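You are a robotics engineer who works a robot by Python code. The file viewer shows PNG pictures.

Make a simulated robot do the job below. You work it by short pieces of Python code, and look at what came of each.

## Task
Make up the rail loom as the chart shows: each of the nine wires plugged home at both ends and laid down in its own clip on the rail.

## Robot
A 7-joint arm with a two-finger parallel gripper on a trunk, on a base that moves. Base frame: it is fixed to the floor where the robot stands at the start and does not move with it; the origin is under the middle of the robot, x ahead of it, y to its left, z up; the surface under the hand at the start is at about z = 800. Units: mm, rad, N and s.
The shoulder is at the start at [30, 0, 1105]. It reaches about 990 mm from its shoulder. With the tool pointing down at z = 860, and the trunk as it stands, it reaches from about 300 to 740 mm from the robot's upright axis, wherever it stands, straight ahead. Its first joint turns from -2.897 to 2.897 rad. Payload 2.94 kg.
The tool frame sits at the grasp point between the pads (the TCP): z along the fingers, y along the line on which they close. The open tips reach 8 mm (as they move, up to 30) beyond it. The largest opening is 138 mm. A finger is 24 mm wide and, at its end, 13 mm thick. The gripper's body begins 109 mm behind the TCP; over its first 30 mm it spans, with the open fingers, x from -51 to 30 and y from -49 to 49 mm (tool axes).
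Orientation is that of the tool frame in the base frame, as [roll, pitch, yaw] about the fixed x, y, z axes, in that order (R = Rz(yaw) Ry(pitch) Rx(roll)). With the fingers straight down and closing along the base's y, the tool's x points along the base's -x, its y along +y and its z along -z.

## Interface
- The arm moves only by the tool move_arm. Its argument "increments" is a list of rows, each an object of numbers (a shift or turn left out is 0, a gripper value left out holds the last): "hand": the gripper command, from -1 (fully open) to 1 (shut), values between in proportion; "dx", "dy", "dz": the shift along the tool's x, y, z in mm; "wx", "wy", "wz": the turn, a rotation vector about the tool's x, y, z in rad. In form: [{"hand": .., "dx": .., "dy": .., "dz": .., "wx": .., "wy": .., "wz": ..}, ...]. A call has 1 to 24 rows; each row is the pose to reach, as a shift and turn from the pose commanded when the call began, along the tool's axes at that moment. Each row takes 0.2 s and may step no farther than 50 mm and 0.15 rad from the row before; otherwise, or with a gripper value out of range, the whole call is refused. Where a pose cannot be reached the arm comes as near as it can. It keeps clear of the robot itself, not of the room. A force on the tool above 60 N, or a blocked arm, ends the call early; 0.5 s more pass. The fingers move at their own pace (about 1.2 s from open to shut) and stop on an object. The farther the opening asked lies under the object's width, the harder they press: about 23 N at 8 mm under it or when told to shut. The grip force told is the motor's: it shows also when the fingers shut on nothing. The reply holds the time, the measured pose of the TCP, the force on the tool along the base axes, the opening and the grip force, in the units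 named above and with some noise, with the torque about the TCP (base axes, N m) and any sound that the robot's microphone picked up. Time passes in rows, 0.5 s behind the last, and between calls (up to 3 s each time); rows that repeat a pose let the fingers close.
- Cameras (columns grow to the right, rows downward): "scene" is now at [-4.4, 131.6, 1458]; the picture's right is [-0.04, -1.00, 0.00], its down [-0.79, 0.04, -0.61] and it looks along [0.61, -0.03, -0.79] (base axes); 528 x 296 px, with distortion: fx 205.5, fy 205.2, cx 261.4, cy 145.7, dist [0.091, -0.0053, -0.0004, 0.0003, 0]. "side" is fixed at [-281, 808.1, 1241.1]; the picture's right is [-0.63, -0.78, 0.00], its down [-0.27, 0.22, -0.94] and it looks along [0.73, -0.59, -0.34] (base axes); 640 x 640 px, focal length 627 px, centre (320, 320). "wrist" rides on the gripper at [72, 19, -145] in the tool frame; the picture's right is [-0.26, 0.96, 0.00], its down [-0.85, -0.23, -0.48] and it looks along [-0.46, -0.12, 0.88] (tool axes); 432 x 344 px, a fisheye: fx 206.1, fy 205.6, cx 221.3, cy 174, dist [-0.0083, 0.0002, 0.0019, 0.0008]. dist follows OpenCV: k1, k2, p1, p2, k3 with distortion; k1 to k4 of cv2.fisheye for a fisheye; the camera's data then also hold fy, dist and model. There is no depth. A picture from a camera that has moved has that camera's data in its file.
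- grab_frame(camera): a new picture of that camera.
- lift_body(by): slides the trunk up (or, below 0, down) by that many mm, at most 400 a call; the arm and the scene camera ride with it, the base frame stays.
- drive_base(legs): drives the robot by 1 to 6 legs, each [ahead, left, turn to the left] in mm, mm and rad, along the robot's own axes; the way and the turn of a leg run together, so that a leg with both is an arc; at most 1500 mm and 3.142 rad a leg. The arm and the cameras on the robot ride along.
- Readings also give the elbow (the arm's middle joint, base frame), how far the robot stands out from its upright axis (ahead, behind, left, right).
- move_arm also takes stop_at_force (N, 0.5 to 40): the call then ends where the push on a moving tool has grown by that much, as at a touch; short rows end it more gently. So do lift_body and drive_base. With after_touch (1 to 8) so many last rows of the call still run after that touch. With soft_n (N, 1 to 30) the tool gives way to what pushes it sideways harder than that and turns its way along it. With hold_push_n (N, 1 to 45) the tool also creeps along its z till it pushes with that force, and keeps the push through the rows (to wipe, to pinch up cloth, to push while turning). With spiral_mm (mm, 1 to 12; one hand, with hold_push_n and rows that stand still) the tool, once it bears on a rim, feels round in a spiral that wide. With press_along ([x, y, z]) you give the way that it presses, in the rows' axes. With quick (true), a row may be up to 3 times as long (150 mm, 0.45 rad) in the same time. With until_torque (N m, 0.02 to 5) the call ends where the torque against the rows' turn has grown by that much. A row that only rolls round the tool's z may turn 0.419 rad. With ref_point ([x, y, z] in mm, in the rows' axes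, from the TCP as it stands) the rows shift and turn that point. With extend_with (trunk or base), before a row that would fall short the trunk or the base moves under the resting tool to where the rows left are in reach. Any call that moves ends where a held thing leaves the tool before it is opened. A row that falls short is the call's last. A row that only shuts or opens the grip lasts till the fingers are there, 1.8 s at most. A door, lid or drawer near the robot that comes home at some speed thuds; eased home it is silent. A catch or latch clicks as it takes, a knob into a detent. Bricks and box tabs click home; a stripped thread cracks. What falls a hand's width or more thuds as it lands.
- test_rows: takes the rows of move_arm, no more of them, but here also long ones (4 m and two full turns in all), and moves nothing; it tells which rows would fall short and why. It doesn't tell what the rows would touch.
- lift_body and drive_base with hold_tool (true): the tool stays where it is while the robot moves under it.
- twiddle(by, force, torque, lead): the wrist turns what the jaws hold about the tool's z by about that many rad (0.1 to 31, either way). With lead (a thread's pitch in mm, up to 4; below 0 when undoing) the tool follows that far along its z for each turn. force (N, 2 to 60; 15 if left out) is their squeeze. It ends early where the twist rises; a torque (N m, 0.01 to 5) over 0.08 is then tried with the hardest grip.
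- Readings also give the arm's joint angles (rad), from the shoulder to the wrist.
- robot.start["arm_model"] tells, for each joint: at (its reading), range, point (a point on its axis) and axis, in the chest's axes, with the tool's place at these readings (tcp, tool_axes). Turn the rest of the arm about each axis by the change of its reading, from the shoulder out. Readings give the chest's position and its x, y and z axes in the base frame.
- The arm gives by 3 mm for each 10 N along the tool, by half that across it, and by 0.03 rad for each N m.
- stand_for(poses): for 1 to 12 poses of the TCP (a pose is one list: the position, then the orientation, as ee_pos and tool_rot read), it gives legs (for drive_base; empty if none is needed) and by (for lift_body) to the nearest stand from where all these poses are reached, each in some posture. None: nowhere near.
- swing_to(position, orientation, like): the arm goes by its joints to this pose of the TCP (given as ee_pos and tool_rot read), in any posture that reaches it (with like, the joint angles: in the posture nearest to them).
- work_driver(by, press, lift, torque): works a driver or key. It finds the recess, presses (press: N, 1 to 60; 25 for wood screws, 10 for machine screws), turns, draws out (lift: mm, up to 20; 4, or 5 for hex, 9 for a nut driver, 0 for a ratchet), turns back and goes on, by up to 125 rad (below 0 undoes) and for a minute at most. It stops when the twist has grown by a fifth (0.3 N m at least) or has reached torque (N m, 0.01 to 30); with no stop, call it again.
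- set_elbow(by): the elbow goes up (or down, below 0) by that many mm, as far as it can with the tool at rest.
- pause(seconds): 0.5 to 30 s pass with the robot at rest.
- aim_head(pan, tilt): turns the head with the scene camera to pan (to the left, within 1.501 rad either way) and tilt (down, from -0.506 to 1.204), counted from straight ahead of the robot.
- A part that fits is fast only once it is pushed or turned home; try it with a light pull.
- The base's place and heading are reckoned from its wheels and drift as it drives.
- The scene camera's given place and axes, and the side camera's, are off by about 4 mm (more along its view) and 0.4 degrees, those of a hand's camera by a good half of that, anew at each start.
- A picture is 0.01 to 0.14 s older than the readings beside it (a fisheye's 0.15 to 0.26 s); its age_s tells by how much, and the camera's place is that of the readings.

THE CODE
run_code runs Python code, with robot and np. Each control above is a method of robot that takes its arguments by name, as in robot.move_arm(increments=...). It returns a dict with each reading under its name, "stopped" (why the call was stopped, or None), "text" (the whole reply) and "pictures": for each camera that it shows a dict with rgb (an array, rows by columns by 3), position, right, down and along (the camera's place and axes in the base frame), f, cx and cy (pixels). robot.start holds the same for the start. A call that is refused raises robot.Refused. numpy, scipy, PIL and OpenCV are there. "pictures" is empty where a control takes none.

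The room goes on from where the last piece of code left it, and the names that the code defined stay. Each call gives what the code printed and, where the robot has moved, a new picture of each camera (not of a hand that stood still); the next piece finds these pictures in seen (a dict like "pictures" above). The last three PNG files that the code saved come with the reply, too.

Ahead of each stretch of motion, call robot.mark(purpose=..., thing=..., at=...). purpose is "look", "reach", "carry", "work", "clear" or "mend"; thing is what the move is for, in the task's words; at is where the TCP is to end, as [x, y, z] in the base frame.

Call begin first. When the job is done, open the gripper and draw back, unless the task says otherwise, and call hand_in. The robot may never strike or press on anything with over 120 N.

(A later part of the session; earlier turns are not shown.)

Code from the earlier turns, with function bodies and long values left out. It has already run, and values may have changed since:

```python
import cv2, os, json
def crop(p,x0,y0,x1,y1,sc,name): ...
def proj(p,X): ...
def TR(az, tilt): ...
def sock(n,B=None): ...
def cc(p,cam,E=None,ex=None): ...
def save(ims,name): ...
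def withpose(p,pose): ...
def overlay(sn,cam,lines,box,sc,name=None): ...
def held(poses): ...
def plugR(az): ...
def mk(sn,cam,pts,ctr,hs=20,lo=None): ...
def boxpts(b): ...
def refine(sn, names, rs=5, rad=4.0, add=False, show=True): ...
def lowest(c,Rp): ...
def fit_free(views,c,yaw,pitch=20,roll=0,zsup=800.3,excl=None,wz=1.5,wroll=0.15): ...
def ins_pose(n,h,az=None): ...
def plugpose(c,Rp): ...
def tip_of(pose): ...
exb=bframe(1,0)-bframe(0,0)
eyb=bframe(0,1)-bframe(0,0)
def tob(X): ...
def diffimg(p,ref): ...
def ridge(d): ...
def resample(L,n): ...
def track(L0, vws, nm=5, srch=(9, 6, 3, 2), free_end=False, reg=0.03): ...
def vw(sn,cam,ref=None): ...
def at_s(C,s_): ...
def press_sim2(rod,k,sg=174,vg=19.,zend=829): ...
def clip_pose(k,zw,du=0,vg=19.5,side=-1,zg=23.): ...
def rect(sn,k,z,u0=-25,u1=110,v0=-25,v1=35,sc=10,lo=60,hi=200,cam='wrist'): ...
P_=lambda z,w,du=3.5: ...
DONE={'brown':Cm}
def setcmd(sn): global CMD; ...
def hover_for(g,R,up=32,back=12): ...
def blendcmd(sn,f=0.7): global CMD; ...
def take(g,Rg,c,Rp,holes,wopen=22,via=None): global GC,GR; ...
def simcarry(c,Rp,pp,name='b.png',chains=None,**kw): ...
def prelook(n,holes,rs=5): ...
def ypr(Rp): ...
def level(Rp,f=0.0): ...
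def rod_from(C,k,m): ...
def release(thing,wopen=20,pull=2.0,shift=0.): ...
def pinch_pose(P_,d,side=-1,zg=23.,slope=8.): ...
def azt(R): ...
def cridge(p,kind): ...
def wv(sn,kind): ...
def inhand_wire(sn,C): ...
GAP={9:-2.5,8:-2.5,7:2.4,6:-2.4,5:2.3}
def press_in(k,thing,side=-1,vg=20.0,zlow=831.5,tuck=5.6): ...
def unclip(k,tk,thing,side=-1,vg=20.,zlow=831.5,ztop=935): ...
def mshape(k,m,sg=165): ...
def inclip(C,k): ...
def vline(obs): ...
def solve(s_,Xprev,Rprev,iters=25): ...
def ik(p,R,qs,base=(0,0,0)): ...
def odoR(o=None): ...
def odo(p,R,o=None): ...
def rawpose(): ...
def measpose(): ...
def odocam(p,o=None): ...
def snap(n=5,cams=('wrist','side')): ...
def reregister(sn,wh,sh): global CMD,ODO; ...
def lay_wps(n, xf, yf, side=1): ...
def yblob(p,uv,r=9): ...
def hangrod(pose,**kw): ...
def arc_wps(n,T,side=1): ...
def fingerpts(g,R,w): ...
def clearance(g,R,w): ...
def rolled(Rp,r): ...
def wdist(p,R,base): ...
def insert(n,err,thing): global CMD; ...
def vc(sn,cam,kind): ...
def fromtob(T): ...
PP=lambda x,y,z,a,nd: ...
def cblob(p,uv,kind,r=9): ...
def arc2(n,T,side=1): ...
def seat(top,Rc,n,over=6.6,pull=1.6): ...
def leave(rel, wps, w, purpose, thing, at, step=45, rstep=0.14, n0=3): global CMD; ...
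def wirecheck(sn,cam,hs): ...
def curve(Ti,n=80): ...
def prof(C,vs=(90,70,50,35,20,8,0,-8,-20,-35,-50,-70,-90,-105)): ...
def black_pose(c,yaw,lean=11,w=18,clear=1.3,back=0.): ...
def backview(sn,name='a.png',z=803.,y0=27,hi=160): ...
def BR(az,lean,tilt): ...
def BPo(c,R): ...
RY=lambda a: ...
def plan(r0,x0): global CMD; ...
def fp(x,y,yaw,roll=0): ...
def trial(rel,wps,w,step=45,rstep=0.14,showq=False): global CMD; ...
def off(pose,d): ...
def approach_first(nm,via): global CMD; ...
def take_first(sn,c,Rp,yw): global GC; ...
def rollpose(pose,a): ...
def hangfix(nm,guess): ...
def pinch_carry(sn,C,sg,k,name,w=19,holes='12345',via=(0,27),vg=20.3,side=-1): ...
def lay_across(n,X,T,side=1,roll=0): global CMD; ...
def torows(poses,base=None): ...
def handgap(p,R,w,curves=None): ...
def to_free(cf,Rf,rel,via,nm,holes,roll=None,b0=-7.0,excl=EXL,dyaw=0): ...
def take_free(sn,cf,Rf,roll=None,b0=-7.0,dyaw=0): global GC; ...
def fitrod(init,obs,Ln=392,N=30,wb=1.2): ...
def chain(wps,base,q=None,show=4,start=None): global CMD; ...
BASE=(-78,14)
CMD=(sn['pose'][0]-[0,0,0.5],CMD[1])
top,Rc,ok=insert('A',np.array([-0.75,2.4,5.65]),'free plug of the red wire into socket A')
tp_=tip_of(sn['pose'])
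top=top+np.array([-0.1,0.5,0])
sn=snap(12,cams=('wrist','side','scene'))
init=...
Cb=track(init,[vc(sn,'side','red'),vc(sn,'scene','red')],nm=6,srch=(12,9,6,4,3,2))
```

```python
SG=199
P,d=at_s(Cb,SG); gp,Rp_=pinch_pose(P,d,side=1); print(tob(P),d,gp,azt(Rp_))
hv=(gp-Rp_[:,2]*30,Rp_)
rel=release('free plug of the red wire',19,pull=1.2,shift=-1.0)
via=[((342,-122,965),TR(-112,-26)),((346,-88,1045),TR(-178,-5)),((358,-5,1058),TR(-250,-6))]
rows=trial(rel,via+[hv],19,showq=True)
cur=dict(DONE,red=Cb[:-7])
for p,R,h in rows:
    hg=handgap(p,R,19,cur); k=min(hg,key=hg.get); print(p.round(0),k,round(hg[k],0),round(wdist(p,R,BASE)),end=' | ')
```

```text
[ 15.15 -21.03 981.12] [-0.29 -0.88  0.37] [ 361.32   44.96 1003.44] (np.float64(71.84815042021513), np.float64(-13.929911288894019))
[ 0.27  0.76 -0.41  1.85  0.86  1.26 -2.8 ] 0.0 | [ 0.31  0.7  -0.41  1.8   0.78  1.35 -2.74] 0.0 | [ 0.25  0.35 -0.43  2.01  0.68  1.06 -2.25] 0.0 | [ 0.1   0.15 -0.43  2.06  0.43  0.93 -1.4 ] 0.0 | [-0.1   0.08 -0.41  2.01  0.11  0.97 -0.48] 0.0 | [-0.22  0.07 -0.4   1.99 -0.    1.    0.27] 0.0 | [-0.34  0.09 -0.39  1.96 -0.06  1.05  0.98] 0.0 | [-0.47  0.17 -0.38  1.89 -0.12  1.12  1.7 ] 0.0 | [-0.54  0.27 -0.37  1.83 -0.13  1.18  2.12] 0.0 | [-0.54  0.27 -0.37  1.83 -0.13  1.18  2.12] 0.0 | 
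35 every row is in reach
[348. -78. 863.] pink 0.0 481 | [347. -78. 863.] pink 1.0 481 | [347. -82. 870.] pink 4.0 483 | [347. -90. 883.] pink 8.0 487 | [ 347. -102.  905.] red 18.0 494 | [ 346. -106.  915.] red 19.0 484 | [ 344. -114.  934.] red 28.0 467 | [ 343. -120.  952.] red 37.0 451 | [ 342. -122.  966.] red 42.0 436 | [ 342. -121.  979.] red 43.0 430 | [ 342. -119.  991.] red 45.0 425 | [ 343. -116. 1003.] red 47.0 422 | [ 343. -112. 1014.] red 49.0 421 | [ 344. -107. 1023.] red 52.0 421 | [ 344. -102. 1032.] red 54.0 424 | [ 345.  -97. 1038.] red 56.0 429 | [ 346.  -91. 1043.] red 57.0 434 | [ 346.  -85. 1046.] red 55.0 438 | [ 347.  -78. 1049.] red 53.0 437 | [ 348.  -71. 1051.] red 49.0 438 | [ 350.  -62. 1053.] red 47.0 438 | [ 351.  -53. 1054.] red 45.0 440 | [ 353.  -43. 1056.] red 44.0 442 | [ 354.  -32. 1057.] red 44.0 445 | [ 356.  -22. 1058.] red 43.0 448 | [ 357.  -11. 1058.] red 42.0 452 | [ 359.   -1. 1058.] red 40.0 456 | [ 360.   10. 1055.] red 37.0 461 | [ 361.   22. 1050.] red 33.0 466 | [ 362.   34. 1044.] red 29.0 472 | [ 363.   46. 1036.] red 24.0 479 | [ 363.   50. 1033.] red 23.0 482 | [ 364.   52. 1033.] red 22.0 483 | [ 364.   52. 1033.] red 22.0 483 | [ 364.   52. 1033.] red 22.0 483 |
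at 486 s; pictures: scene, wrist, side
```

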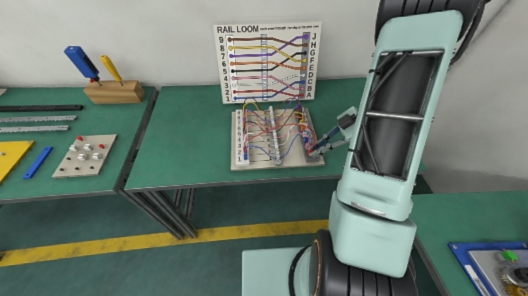

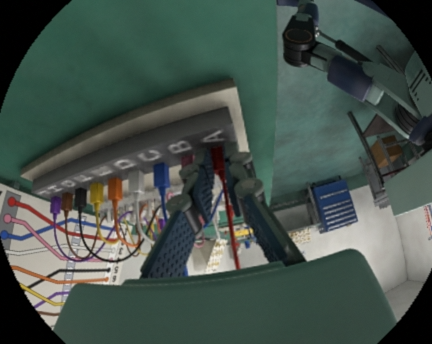

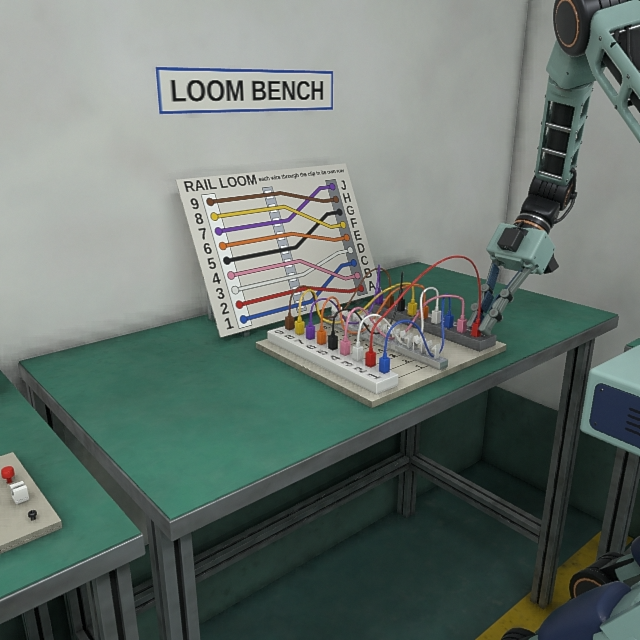

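```python
via=[((344,-120,962),RY(2)@TR(-112,-26)),((352,-86,1036),RY(6)@TR(-178,-5)),((360,-5,1050),RY(5)@TR(-250,-7))]
rel=release('free plug of the red wire',18,pull=1.2,shift=-1.6)
rows=trial(rel,via+[hv],19,showq=True); print(min(handgap(p,R,19,{'red':Cb[:-7]})['red'] for p,R,h in rows[5:]))
rel=release('free plug of the red wire',18,pull=1.2,shift=-1.6)
leave(rel,via+[hv],19,'reach','middle of the red wire',gp)
sn=snap(10,cams=('wrist','side','scene')); print(sn['pose'][0]-CMD[0])
Cb2=track(Cb,[vc(sn,'side','red'),wv(sn,'red')],nm=6,srch=(8,6,4,3,2))
print(np.array([tob(x) for x in Cb2[::4]]).round(0).tolist())
P,d=at_s(Cb2,SG); print(tob(P),d)
save([overlay(sn,'side',[Cb2],(350,240,520,390),5),overlay(sn,'wrist',[Cb2],(130,20,330,300),3)],'a.png')
```

```text
[ 0.27  0.76 -0.41  1.85  0.86  1.26 -2.8 ] 0.0 | [ 0.31  0.7  -0.41  1.8   0.78  1.35 -2.74] 0.0 | [ 0.24  0.38 -0.43  1.98  0.66  1.08 -2.23] 0.0 | [ 0.09  0.21 -0.43  2.01  0.41  0.97 -1.41] 0.0 | [-0.09  0.17 -0.42  1.94  0.13  1.04 -0.56] 0.0 | [-0.2   0.16 -0.41  1.91  0.03  1.08  0.13] 0.0 | [-0.32  0.16 -0.4   1.9  -0.03  1.11  0.82] 0.0 | [-0.44  0.19 -0.39  1.87 -0.08  1.15  1.52] 0.0 | [-0.55  0.26 -0.38  1.83 -0.12  1.18  2.1 ] 0.0 | [-0.55  0.27 -0.38  1.83 -0.12  1.18  2.12] 0.0 | 
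36 every row is in reach
18.608503623483124
36 every row is in reach
t 488.6 pos [341.4, -117.5, 949.3] rot [3.1, 0.517, -1.857] F [0.2, -0.5, 1.1] T [0.0, -0.02, -0.03] w 18.3 ff 0.0 q [0.154, 0.49, -0.578, 1.944, 0.77, 1.204, -2.454] stop None {"joints allow a turn about the tool's z of": [5.76, -0.698], 'stops so far': 1}
t 491.9 pos [353.7, -56.7, 1045.6] rot [-3.093, 0.018, 2.647] F [-1.1, -0.3, 0.7] T [0.01, -0.04, -0.02] w 18.3 ff 0.1 q [-0.737, 0.222, -0.984, 1.925, 0.15, 1.091, 0.188] stop None {"joints allow a turn about the tool's z of": [3.665, -3.316], 'stops so far': 1}
t 494.7 pos [360.9, 54.3, 1032.7] rot [-3.141, 0.244, 1.253] F [-0.3, 0.2, -0.3] T [0.02, -0.02, -0.01] w 18.3 ff 0.1 q [-1.197, 0.538, -1.262, 1.84, 0.293, 1.213, 1.733] stop None {'mean force': [0.2, 0.4, 0.12], "joints allow a turn about the tool's z of": [1.92, -5.236], 'stops so far': 1}
[-0.1   1.25  0.14]
length 394 top 988, med res 0.07
[[30.0, 115.0, 856.0], [34.0, 110.0, 881.0], [38.0, 91.0, 900.0], [36.0, 71.0, 917.0], [29.0, 52.0, 935.0], [24.0, 33.0, 953.0], [20.0, 12.0, 969.0], [15.0, -11.0, 981.0], [9.0, -36.0, 988.0], [5.0, -63.0, 986.0], [4.0, -86.0, 974.0], [4.0, -104.0, 954.0], [2.0, -114.0, 929.0], [1.0, -117.0, 903.0], [1.0, -116.0, 876.0]]
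[ 12.55 -22.42 984.61] [-0.2  -0.94  0.29]
at 495 s; pictures: scene, wrist, side, a.png
```

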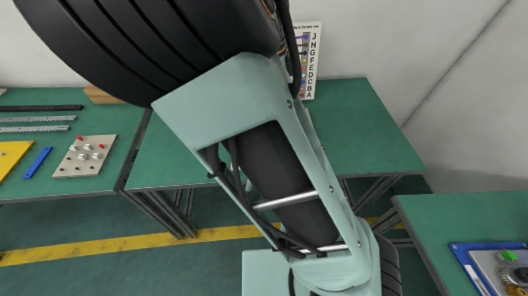

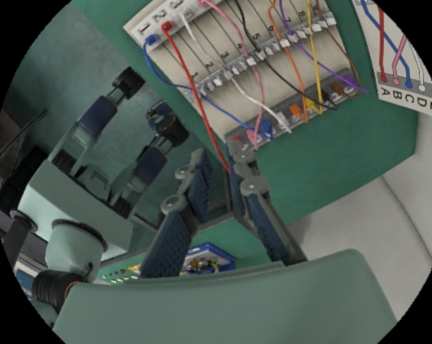

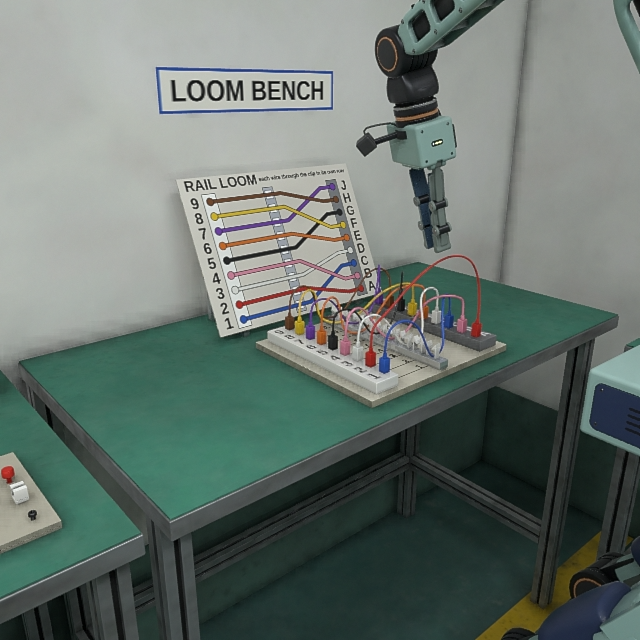

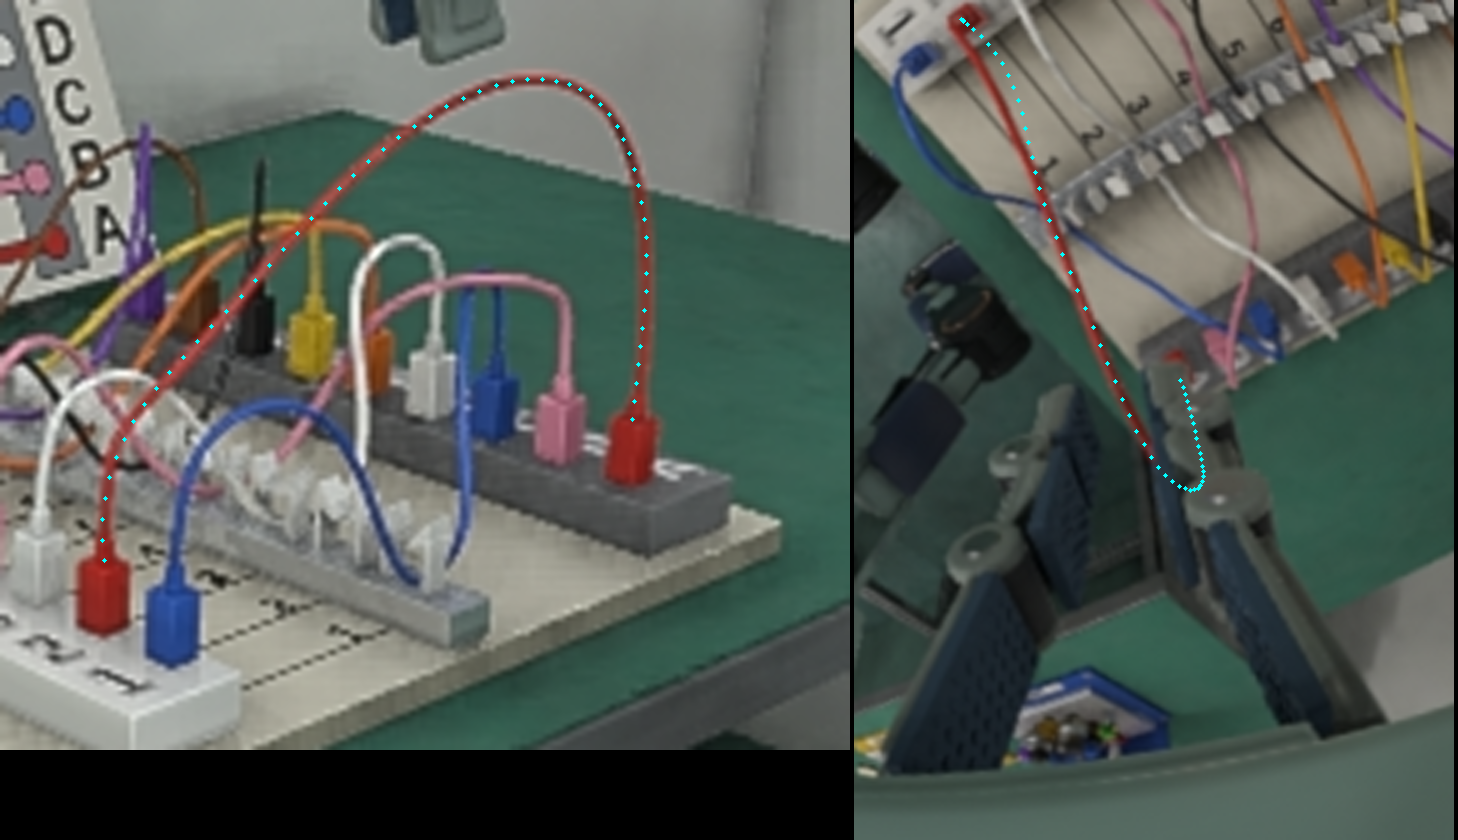

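```python
Tb=np.array([tob(x) for x in Cb2]); s_=np.arange(60)
Tb[:,0]-=9*np.exp(-.5*((s_-9)/4.5)**2); Tb[:,2]+=4*np.exp(-.5*((s_-9)/4.5)**2); Tb[:,1]+=6*np.exp(-.5*((s_-9)/4.5)**2); Tb[0]=tob(Cb2[0])
Cb3=track(fromtob(Tb),[vc(sn,'side','red'),wv(sn,'red')],nm=6,srch=(8,6,4,3,2))
print(np.array([tob(x) for x in Cb3[::4]]).round(0).tolist())
P,d=at_s(Cb3,SG); print(tob(P),d)
save([overlay(sn,'side',[Cb3],(350,240,520,390),5),overlay(sn,'wrist',[Cb3],(130,20,330,300),3)],'b.png')
```

```text
length 396 top 988, med res 0.09
[[30.0, 115.0, 856.0], [31.0, 112.0, 882.0], [31.0, 97.0, 904.0], [30.0, 76.0, 920.0], [28.0, 54.0, 936.0], [24.0, 34.0, 953.0], [20.0, 12.0, 968.0], [15.0, -11.0, 981.0], [9.0, -36.0, 988.0], [5.0, -63.0, 986.0], [4.0, -86.0, 974.0], [4.0, -104.0, 954.0], [3.0, -115.0, 929.0], [2.0, -119.0, 903.0], [2.0, -118.0, 876.0]]
[ 12.77 -21.5  984.33] [-0.19 -0.94  0.29]
at 495 s; pictures: b.png
```

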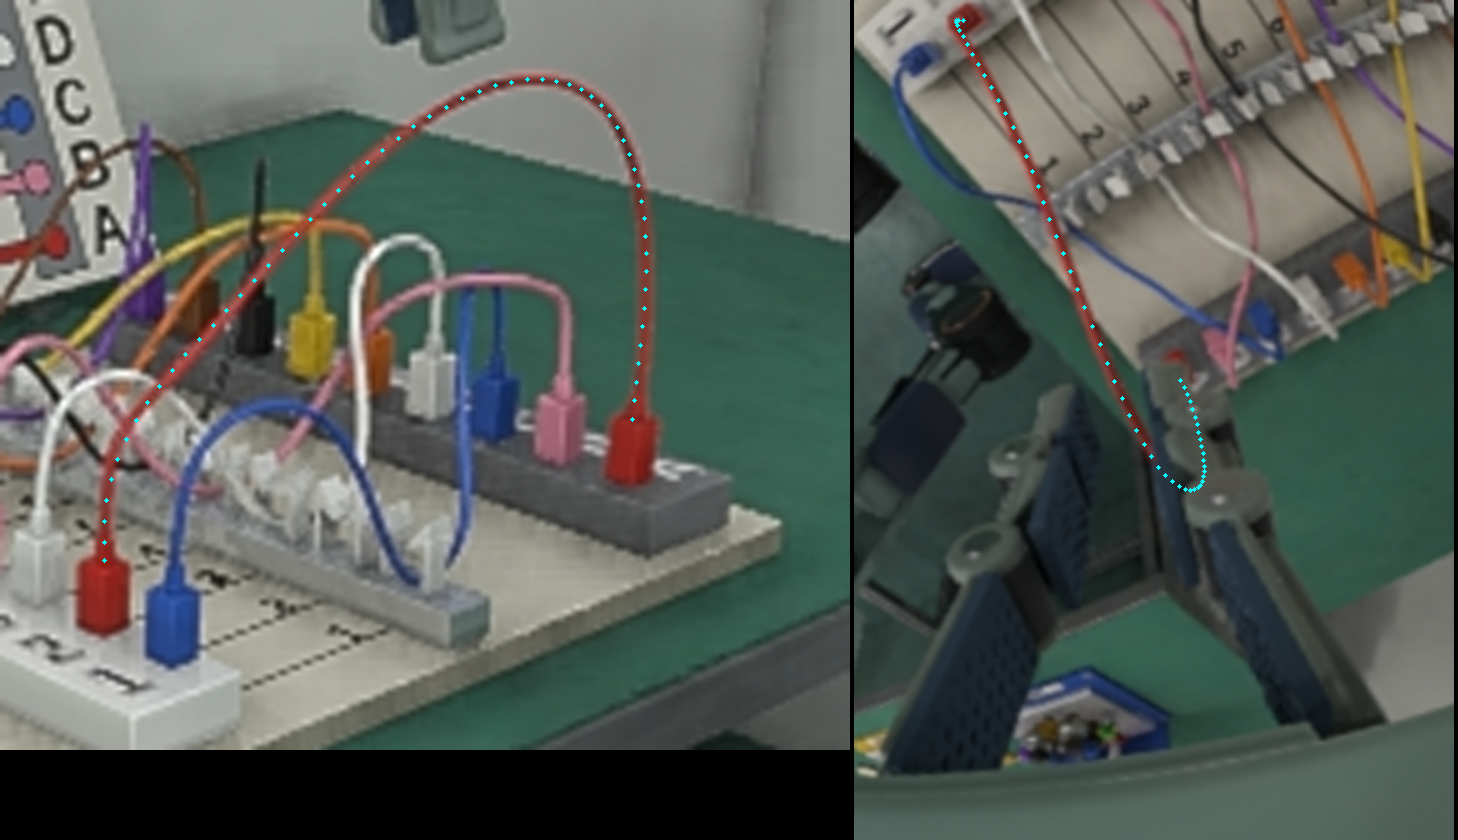

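```python
sn=pinch_carry(sn,Cb3,SG,2,'red',19,'',via=(-1,24),side=1)
save([rect(sn,2,844,u0=-50,u1=80,v0=-25,v1=25,sc=10)],'b.png')
crop(sn['side'],350,270,510,400,6,'c.png')
```

```text
t 496.5 pos [355.1, 43.3, 1007.8] rot [-3.141, 0.153, 1.369] F [-0.2, 0.0, 0.4] T [-0.03, 0.0, 0.0] w 3.2 ff 23.4 q [-1.159, 0.459, -1.22, 1.95, 0.318, 1.073, 1.58] stop None {"joints allow a turn about the tool's z of": [2.094, -4.887], 'stops so far': 1}
t 498.3 pos [367.3, 39.9, 881.3] rot [-3.14, -0.002, 1.591] F [0.3, -0.2, 0.1] T [0.02, 0.0, 0.02] w 3.2 ff 22.6 q [-0.756, 0.583, -0.841, 2.066, 0.635, 0.77, 1.065] stop None {"joints allow a turn about the tool's z of": [2.269, -5.585], 'stops so far': 1}
holes []
pose-cmd [-1.9  -1.99  0.3 ]
at 498 s; pictures: scene, wrist, side, a.png, b.png, c.png
```

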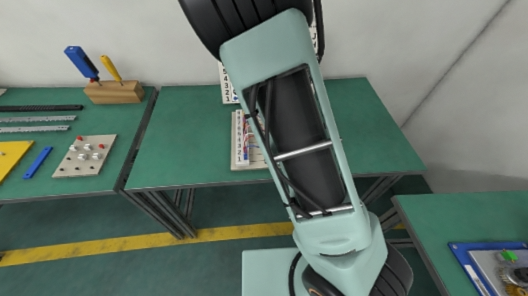

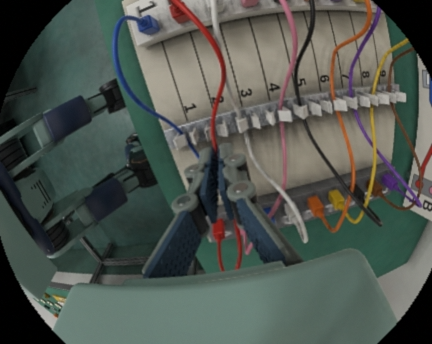

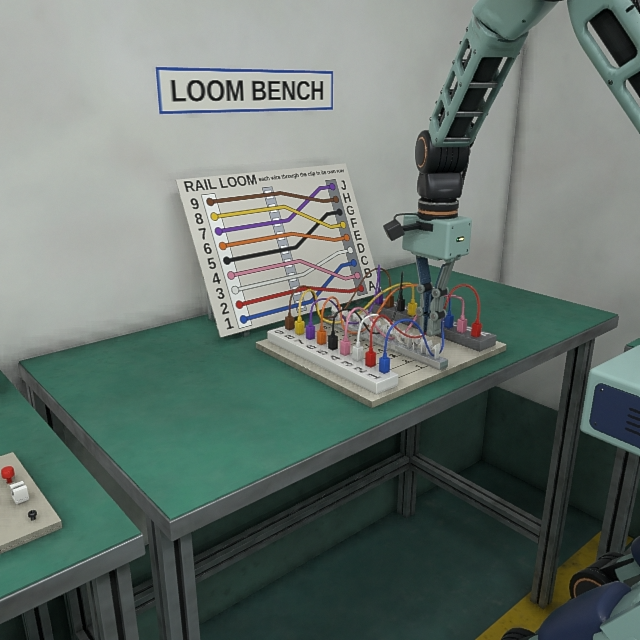

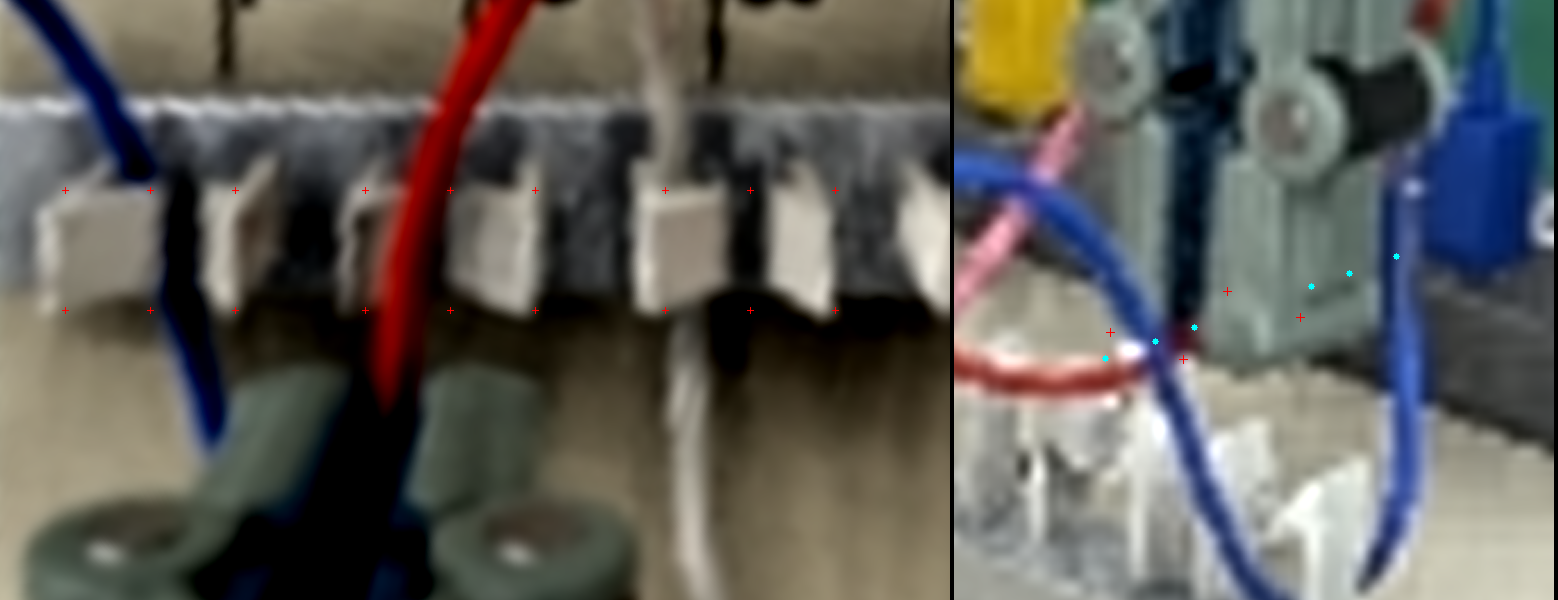

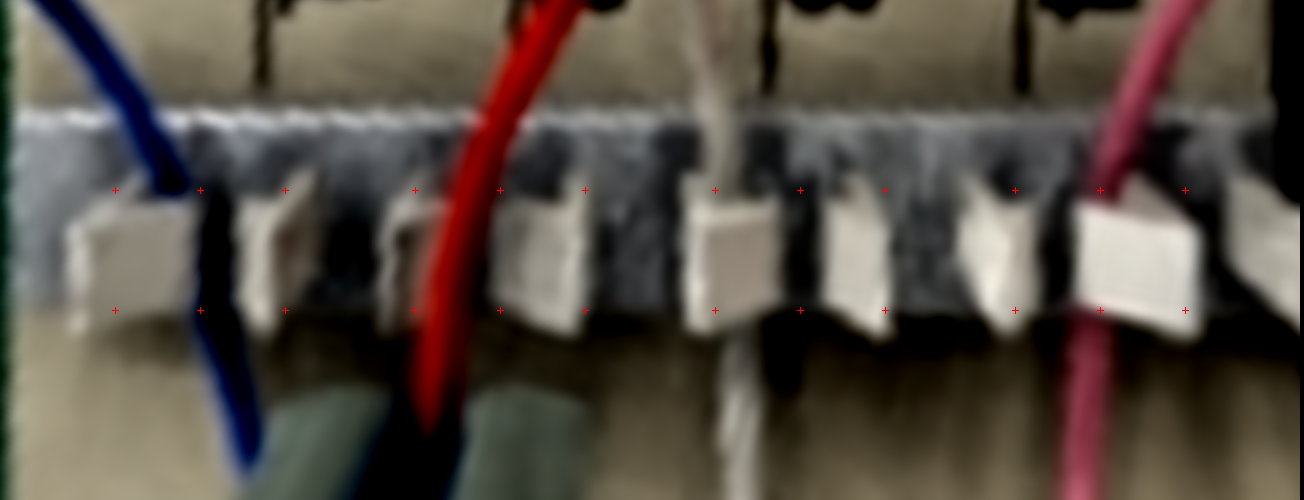

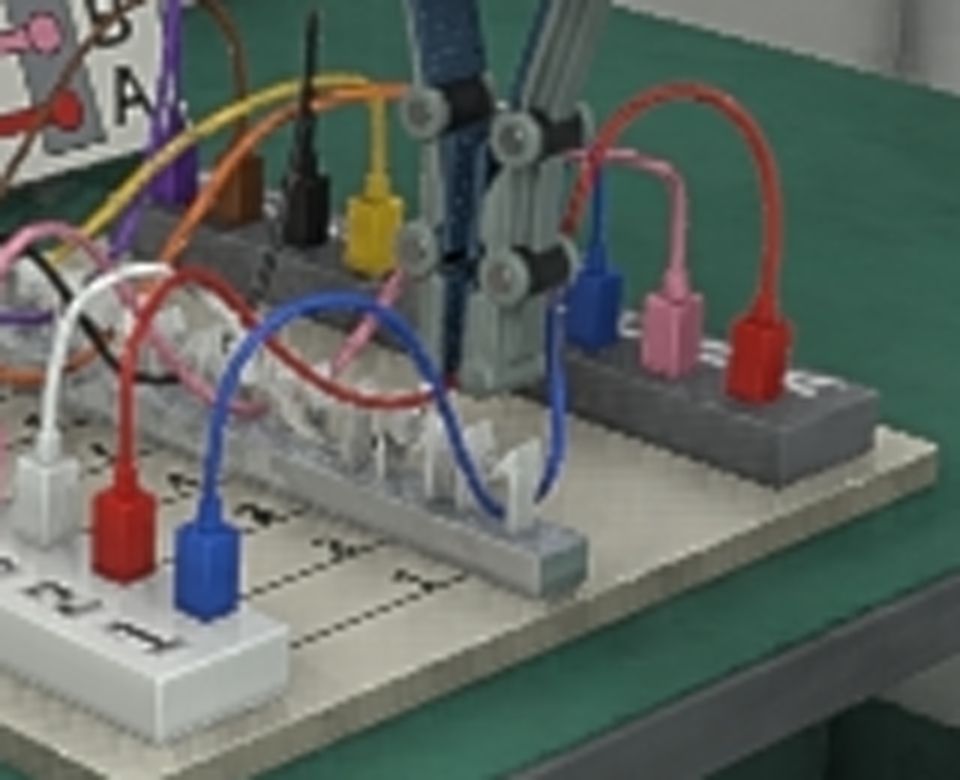

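```python
CMD=(CMD[0]-exb*0.5,CMD[1])
sn,tk=press_in(2,'red wire into clip 2',side=1,vg=20,zlow=831.5,tuck=4.8)
save([rect(sn,2,838,u0=-45,u1=50,v0=-30,v1=30,sc=10),wirecheck(sn,'side',24)],'a.png')
crop(sn['side'],350,270,510,400,6,'c.png')
```

```text
t 500.9 pos [376.8, 40.4, 854.6] rot [-3.14, -0.002, 1.591] F [-0.1, 0.2, -0.3] T [-0.01, -0.02, 0.01] w 3.2 ff 23.8 q [-0.7, 0.646, -0.777, 2.047, 0.691, 0.728, 1.028] stop None {'mean force': [-0.42, -0.59, 0.39], "joints allow a turn about the tool's z of": [2.269, -5.585], 'stops so far': 1}
at 501 s; pictures: scene, wrist, side, a.png, c.png
```

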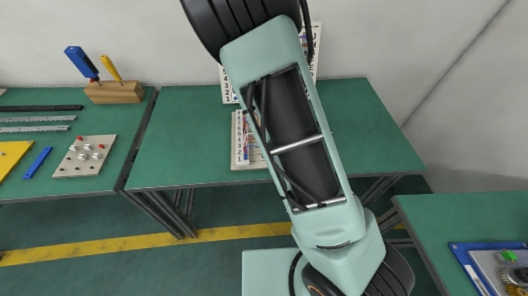

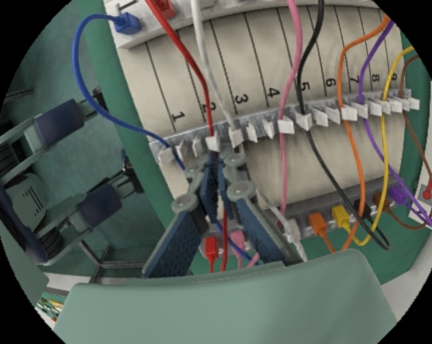

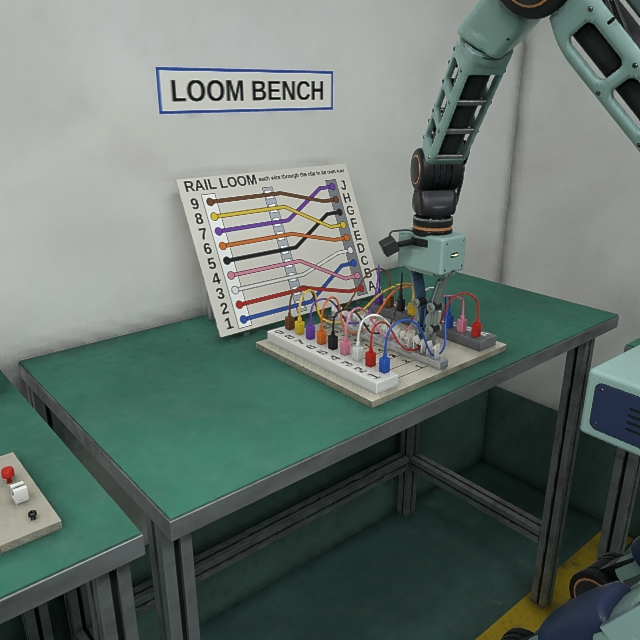

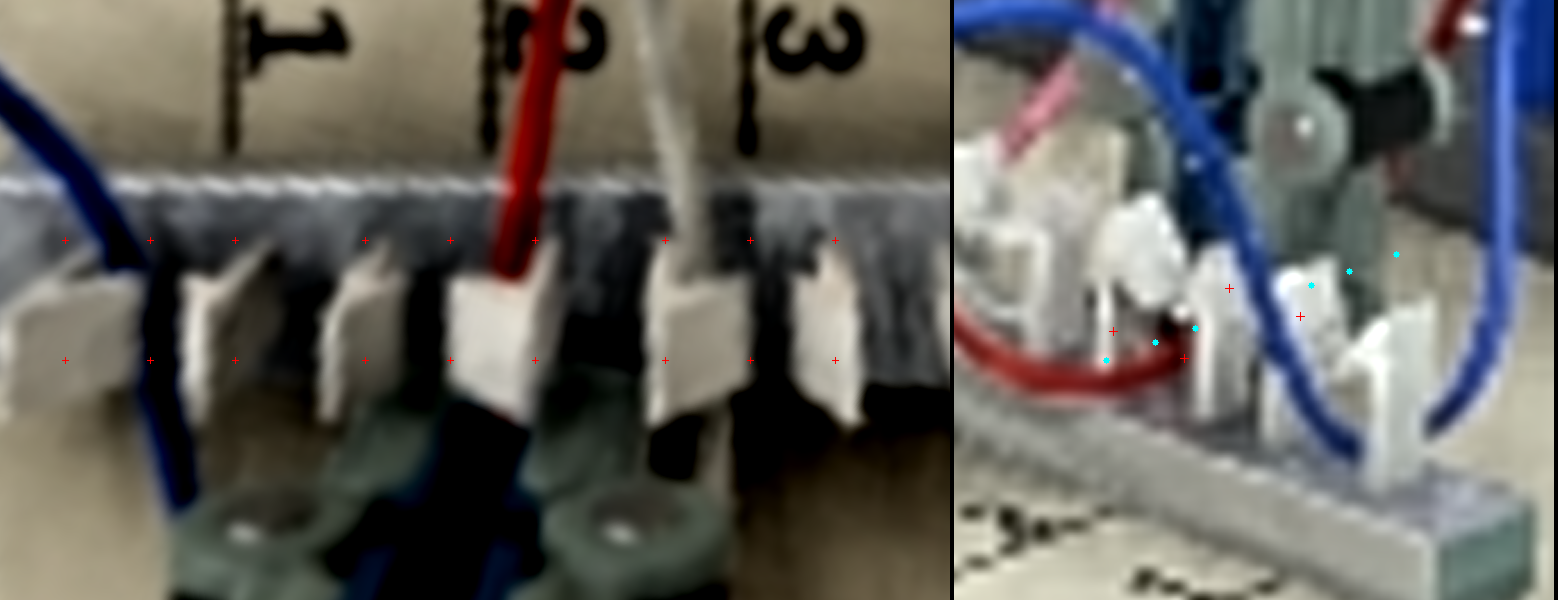

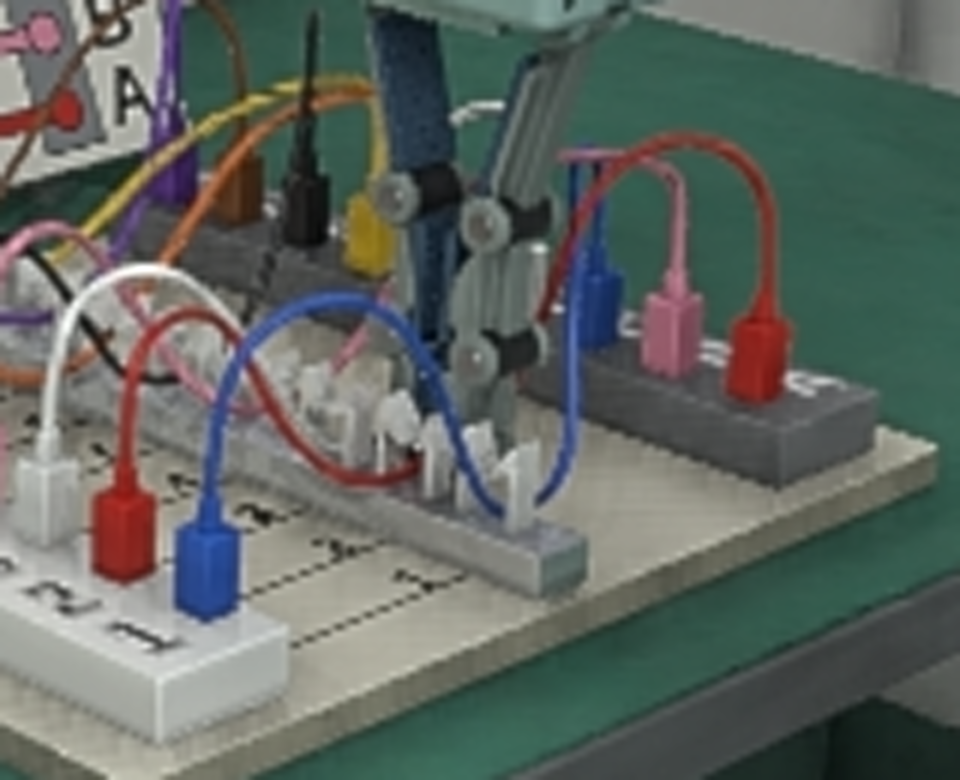

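```python
sn=unclip(2,tk,'red wire in clip 2',side=1,vg=20.0)
sn=snap(16,cams=('wrist','side','scene'))
save([rect(sn,2,838,-55,105,-30,35,9)],'a.png')
save([rect(sn,7,838,-80,85,-30,35,9)],'b.png')
crop(sn['side'],270,260,510,410,6,'c.png')
```

```text
t 503.1 pos [371.0, 40.1, 958.0] rot [3.136, -0.004, 1.592] F [-0.3, 0.5, -0.5] T [0.01, 0.0, 0.0] w 17.3 ff 0.1 q [-0.881, 0.452, -0.99, 2.002, 0.478, 0.932, 1.19] stop None {"joints allow a turn about the tool's z of": [2.269, -4.712], 'stops so far': 1}
at 503 s; pictures: scene, wrist, side, a.png, b.png, c.png
```

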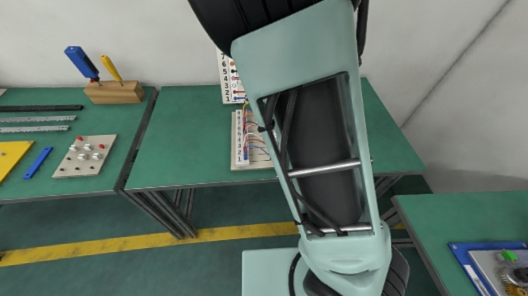

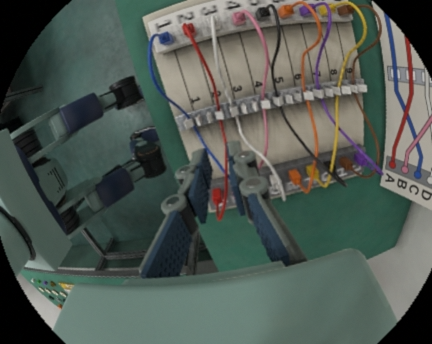

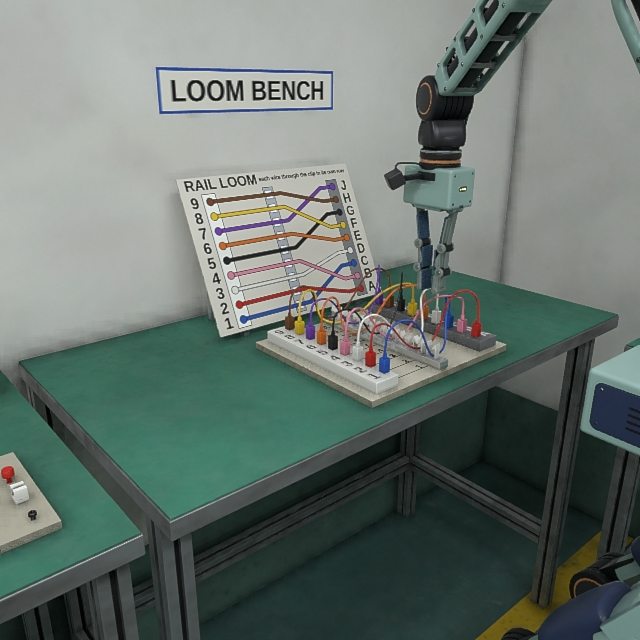

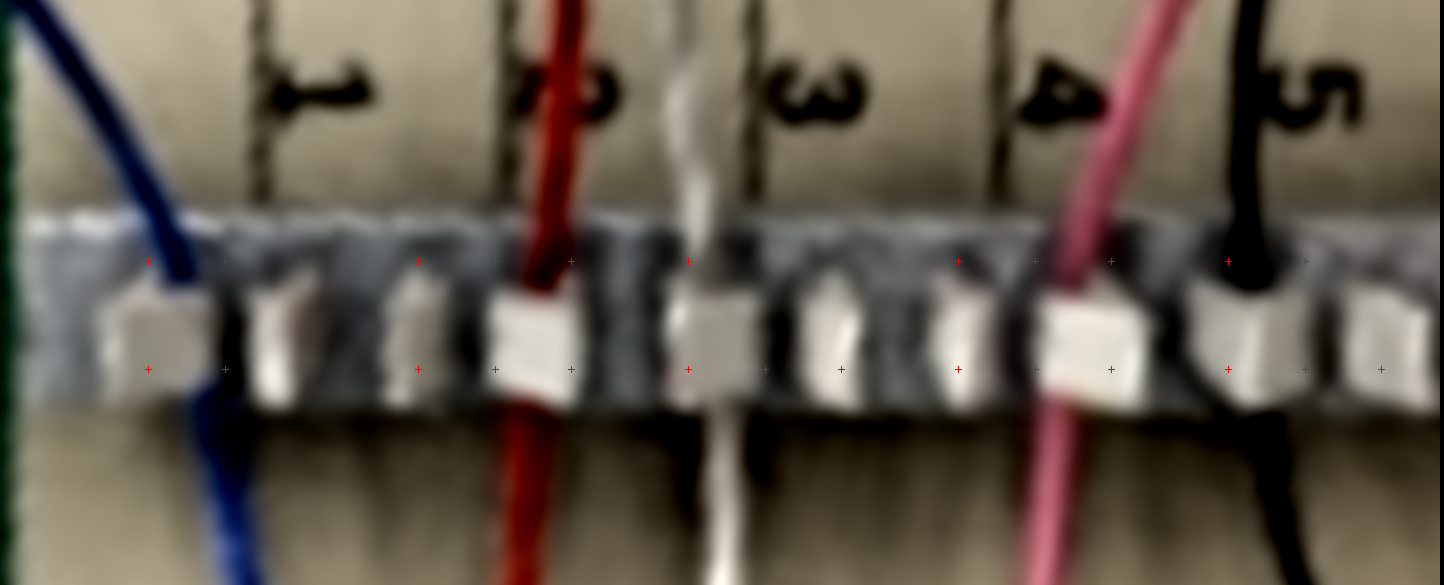

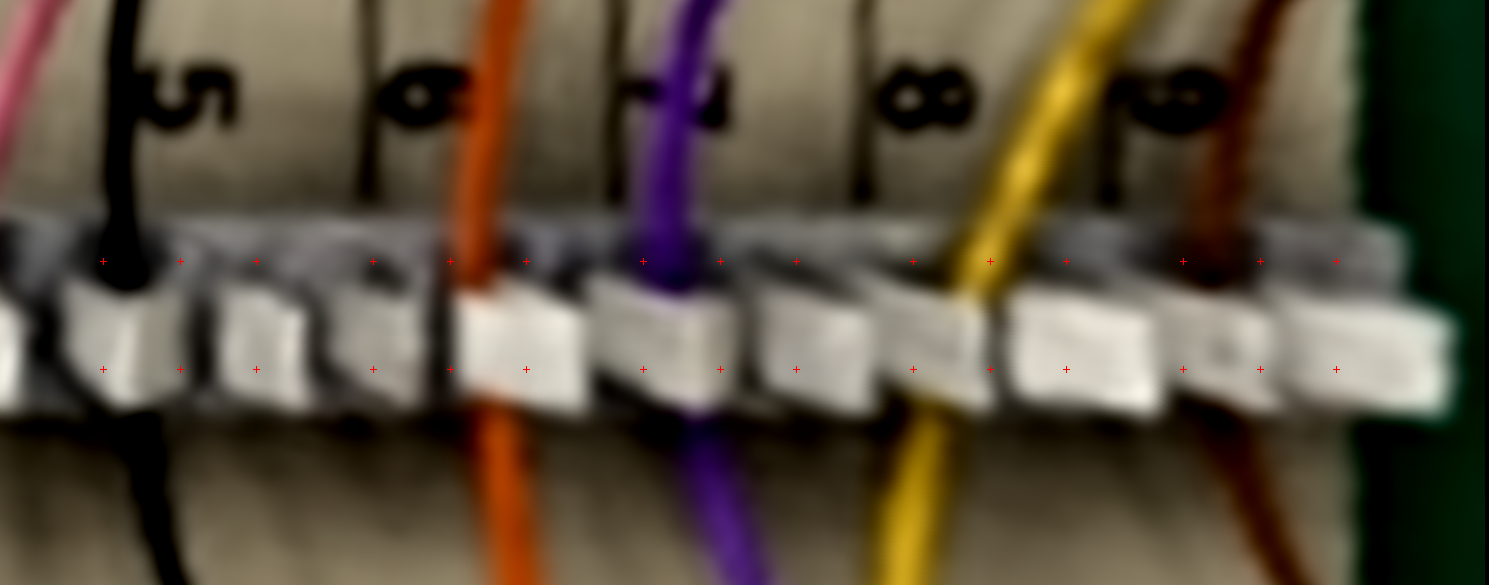

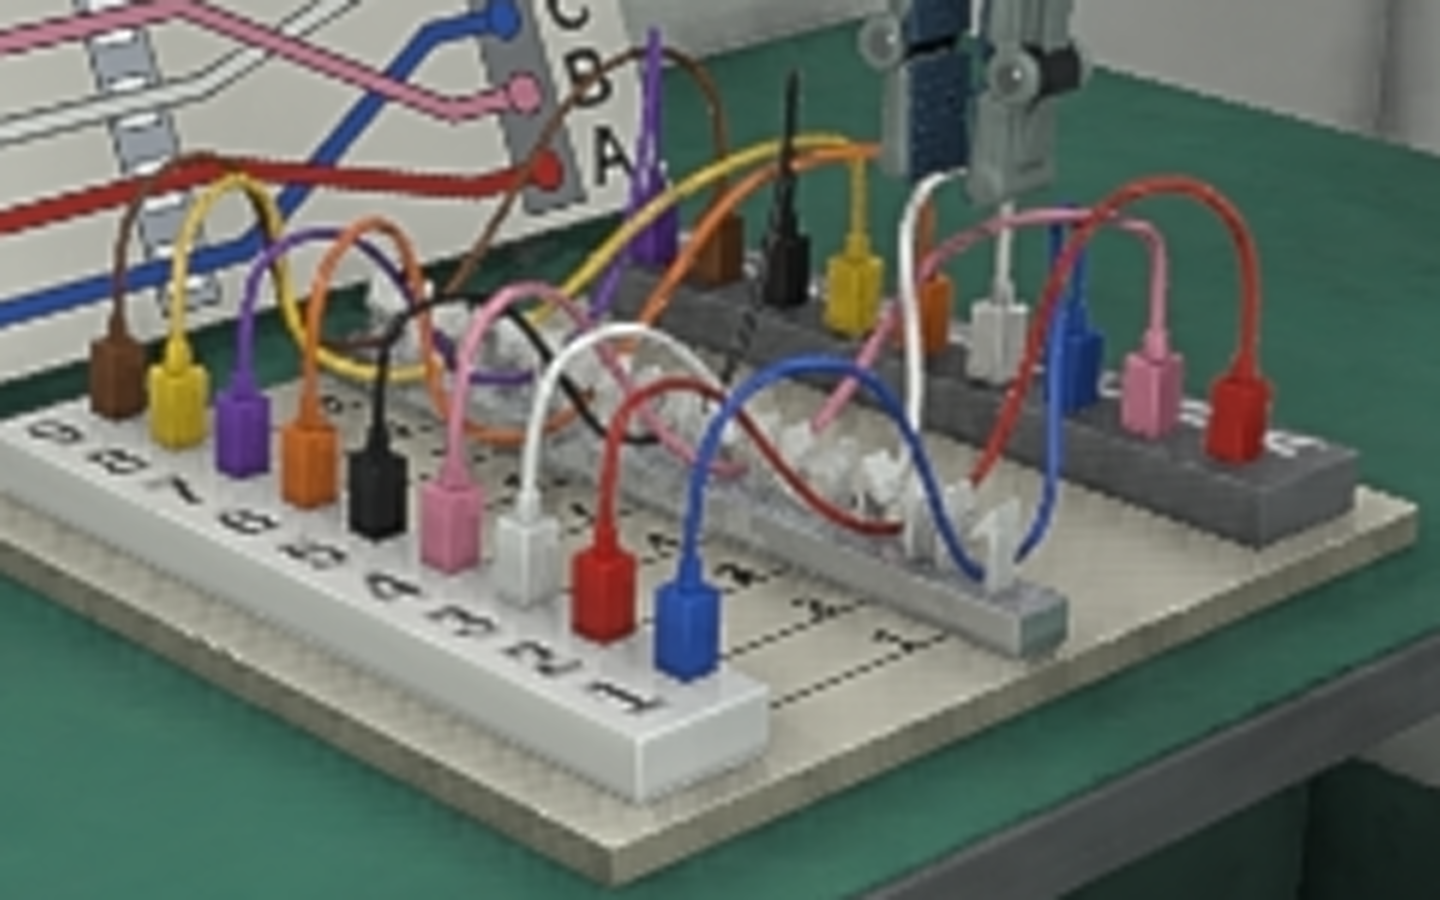

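```python
sn['pose']=(sn['meas'][0]+exb*1.2+eyb*2.4,sn['meas'][1]); sn['wrist']=withpose(sn['wrist'],sn['pose'])
DONE['red']=curve([(30,115,856),(31,112,880),(33,92,896),(35,68,884),(36,45,855),(36,20,833),(35,0,828),(33,-20,830),(28,-40,850),(22,-55,885),(12,-80,918),(3,-108,900),(0,-115,856)],60)
row={'blue':1,'red':2,'white':3,'pink':4,'black':5,'orange':6,'purple':7,'yellow':8,'brown':9}
FIN={}
for nm,k in row.items():
    print(nm,end=' '); FIN[nm]=track(DONE[nm],[vc(sn,'side',nm),wv(sn,nm)],nm=6,srch=(7,5,3,2) if nm=='red' else (3,2,2),reg=0.03 if nm=='red' else 0.15); inclip(FIN[nm],k)
save([overlay(sn,'wrist',list(FIN.values()),(135,0,400,230),5)],'a.png')
im=cv2.resize(sn['side']['rgb'][270:385,275:500],None,fx=8,fy=8,interpolation=cv2.INTER_CUBIC); pc=cc(sn['side'],'side')
for n in '123456789ABCDEFGHJ':
    for dz in (0,22.8):
        P4=np.array([sock(n)+exb*a*6.5+eyb*b*6.5+[0,0,dz] for a,b in ((1,1),(-1,1),(-1,-1))]); u=(proj(pc,P4)-[275,270]+.5)*8-.5
        cv2.polylines(im,[np.round(u).astype(np.int32)],False,(0,255,255),1)
save([im],'b.png')
crop(sn['side'],170,155,390,345,5,'c.png')
```

```text
blue length 387 top 911, med res 0.13
clip 1 (du,z) at v=+5,0,-5: [(-6.2, 830.8), (-5.7, 828.9), (-5.0, 827.6)]
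red length 394 top 920, med res 0.09
clip 2 (du,z) at v=+5,0,-5: [(6.6, 831.6), (6.0, 829.9), (5.5, 828.7)]
white length 393 top 907, med res 0.13
clip 3 (du,z) at v=+5,0,-5: [(-4.8, 829.6), (-4.3, 828.1), (-4.0, 827.4)]
pink length 387 top 904, med res 0.11
clip 4 (du,z) at v=+5,0,-5: [(6.5, 831.8), (6.0, 829.4), (5.7, 828.0)]
black length 373 top 911, med res 0.14
clip 5 (du,z) at v=+5,0,-5: [(-4.0, 836.7), (-3.8, 837.8), (-3.7, 839.8)]
orange length 395 top 908, med res 0.11
clip 6 (du,z) at v=+5,0,-5: [(7.8, 828.9), (7.1, 832.1), (6.4, 836.1)]
purple length 396 top 919, med res 0.14
clip 7 (du,z) at v=+5,0,-5: [(-3.7, 837.0), (-3.2, 837.2), (-2.6, 837.9)]
yellow length 393 top 908, med res 0.10
clip 8 (du,z) at v=+5,0,-5: [(5.8, 828.4), (3.4, 829.6), (0.1, 831.7)]
brown length 398 top 915, med res 0.16
clip 9 (du,z) at v=+5,0,-5: [(3.1, 830.1), (2.9, 831.3), (2.3, 833.2)]
at 503 s; pictures: a.png, b.png, c.png
```

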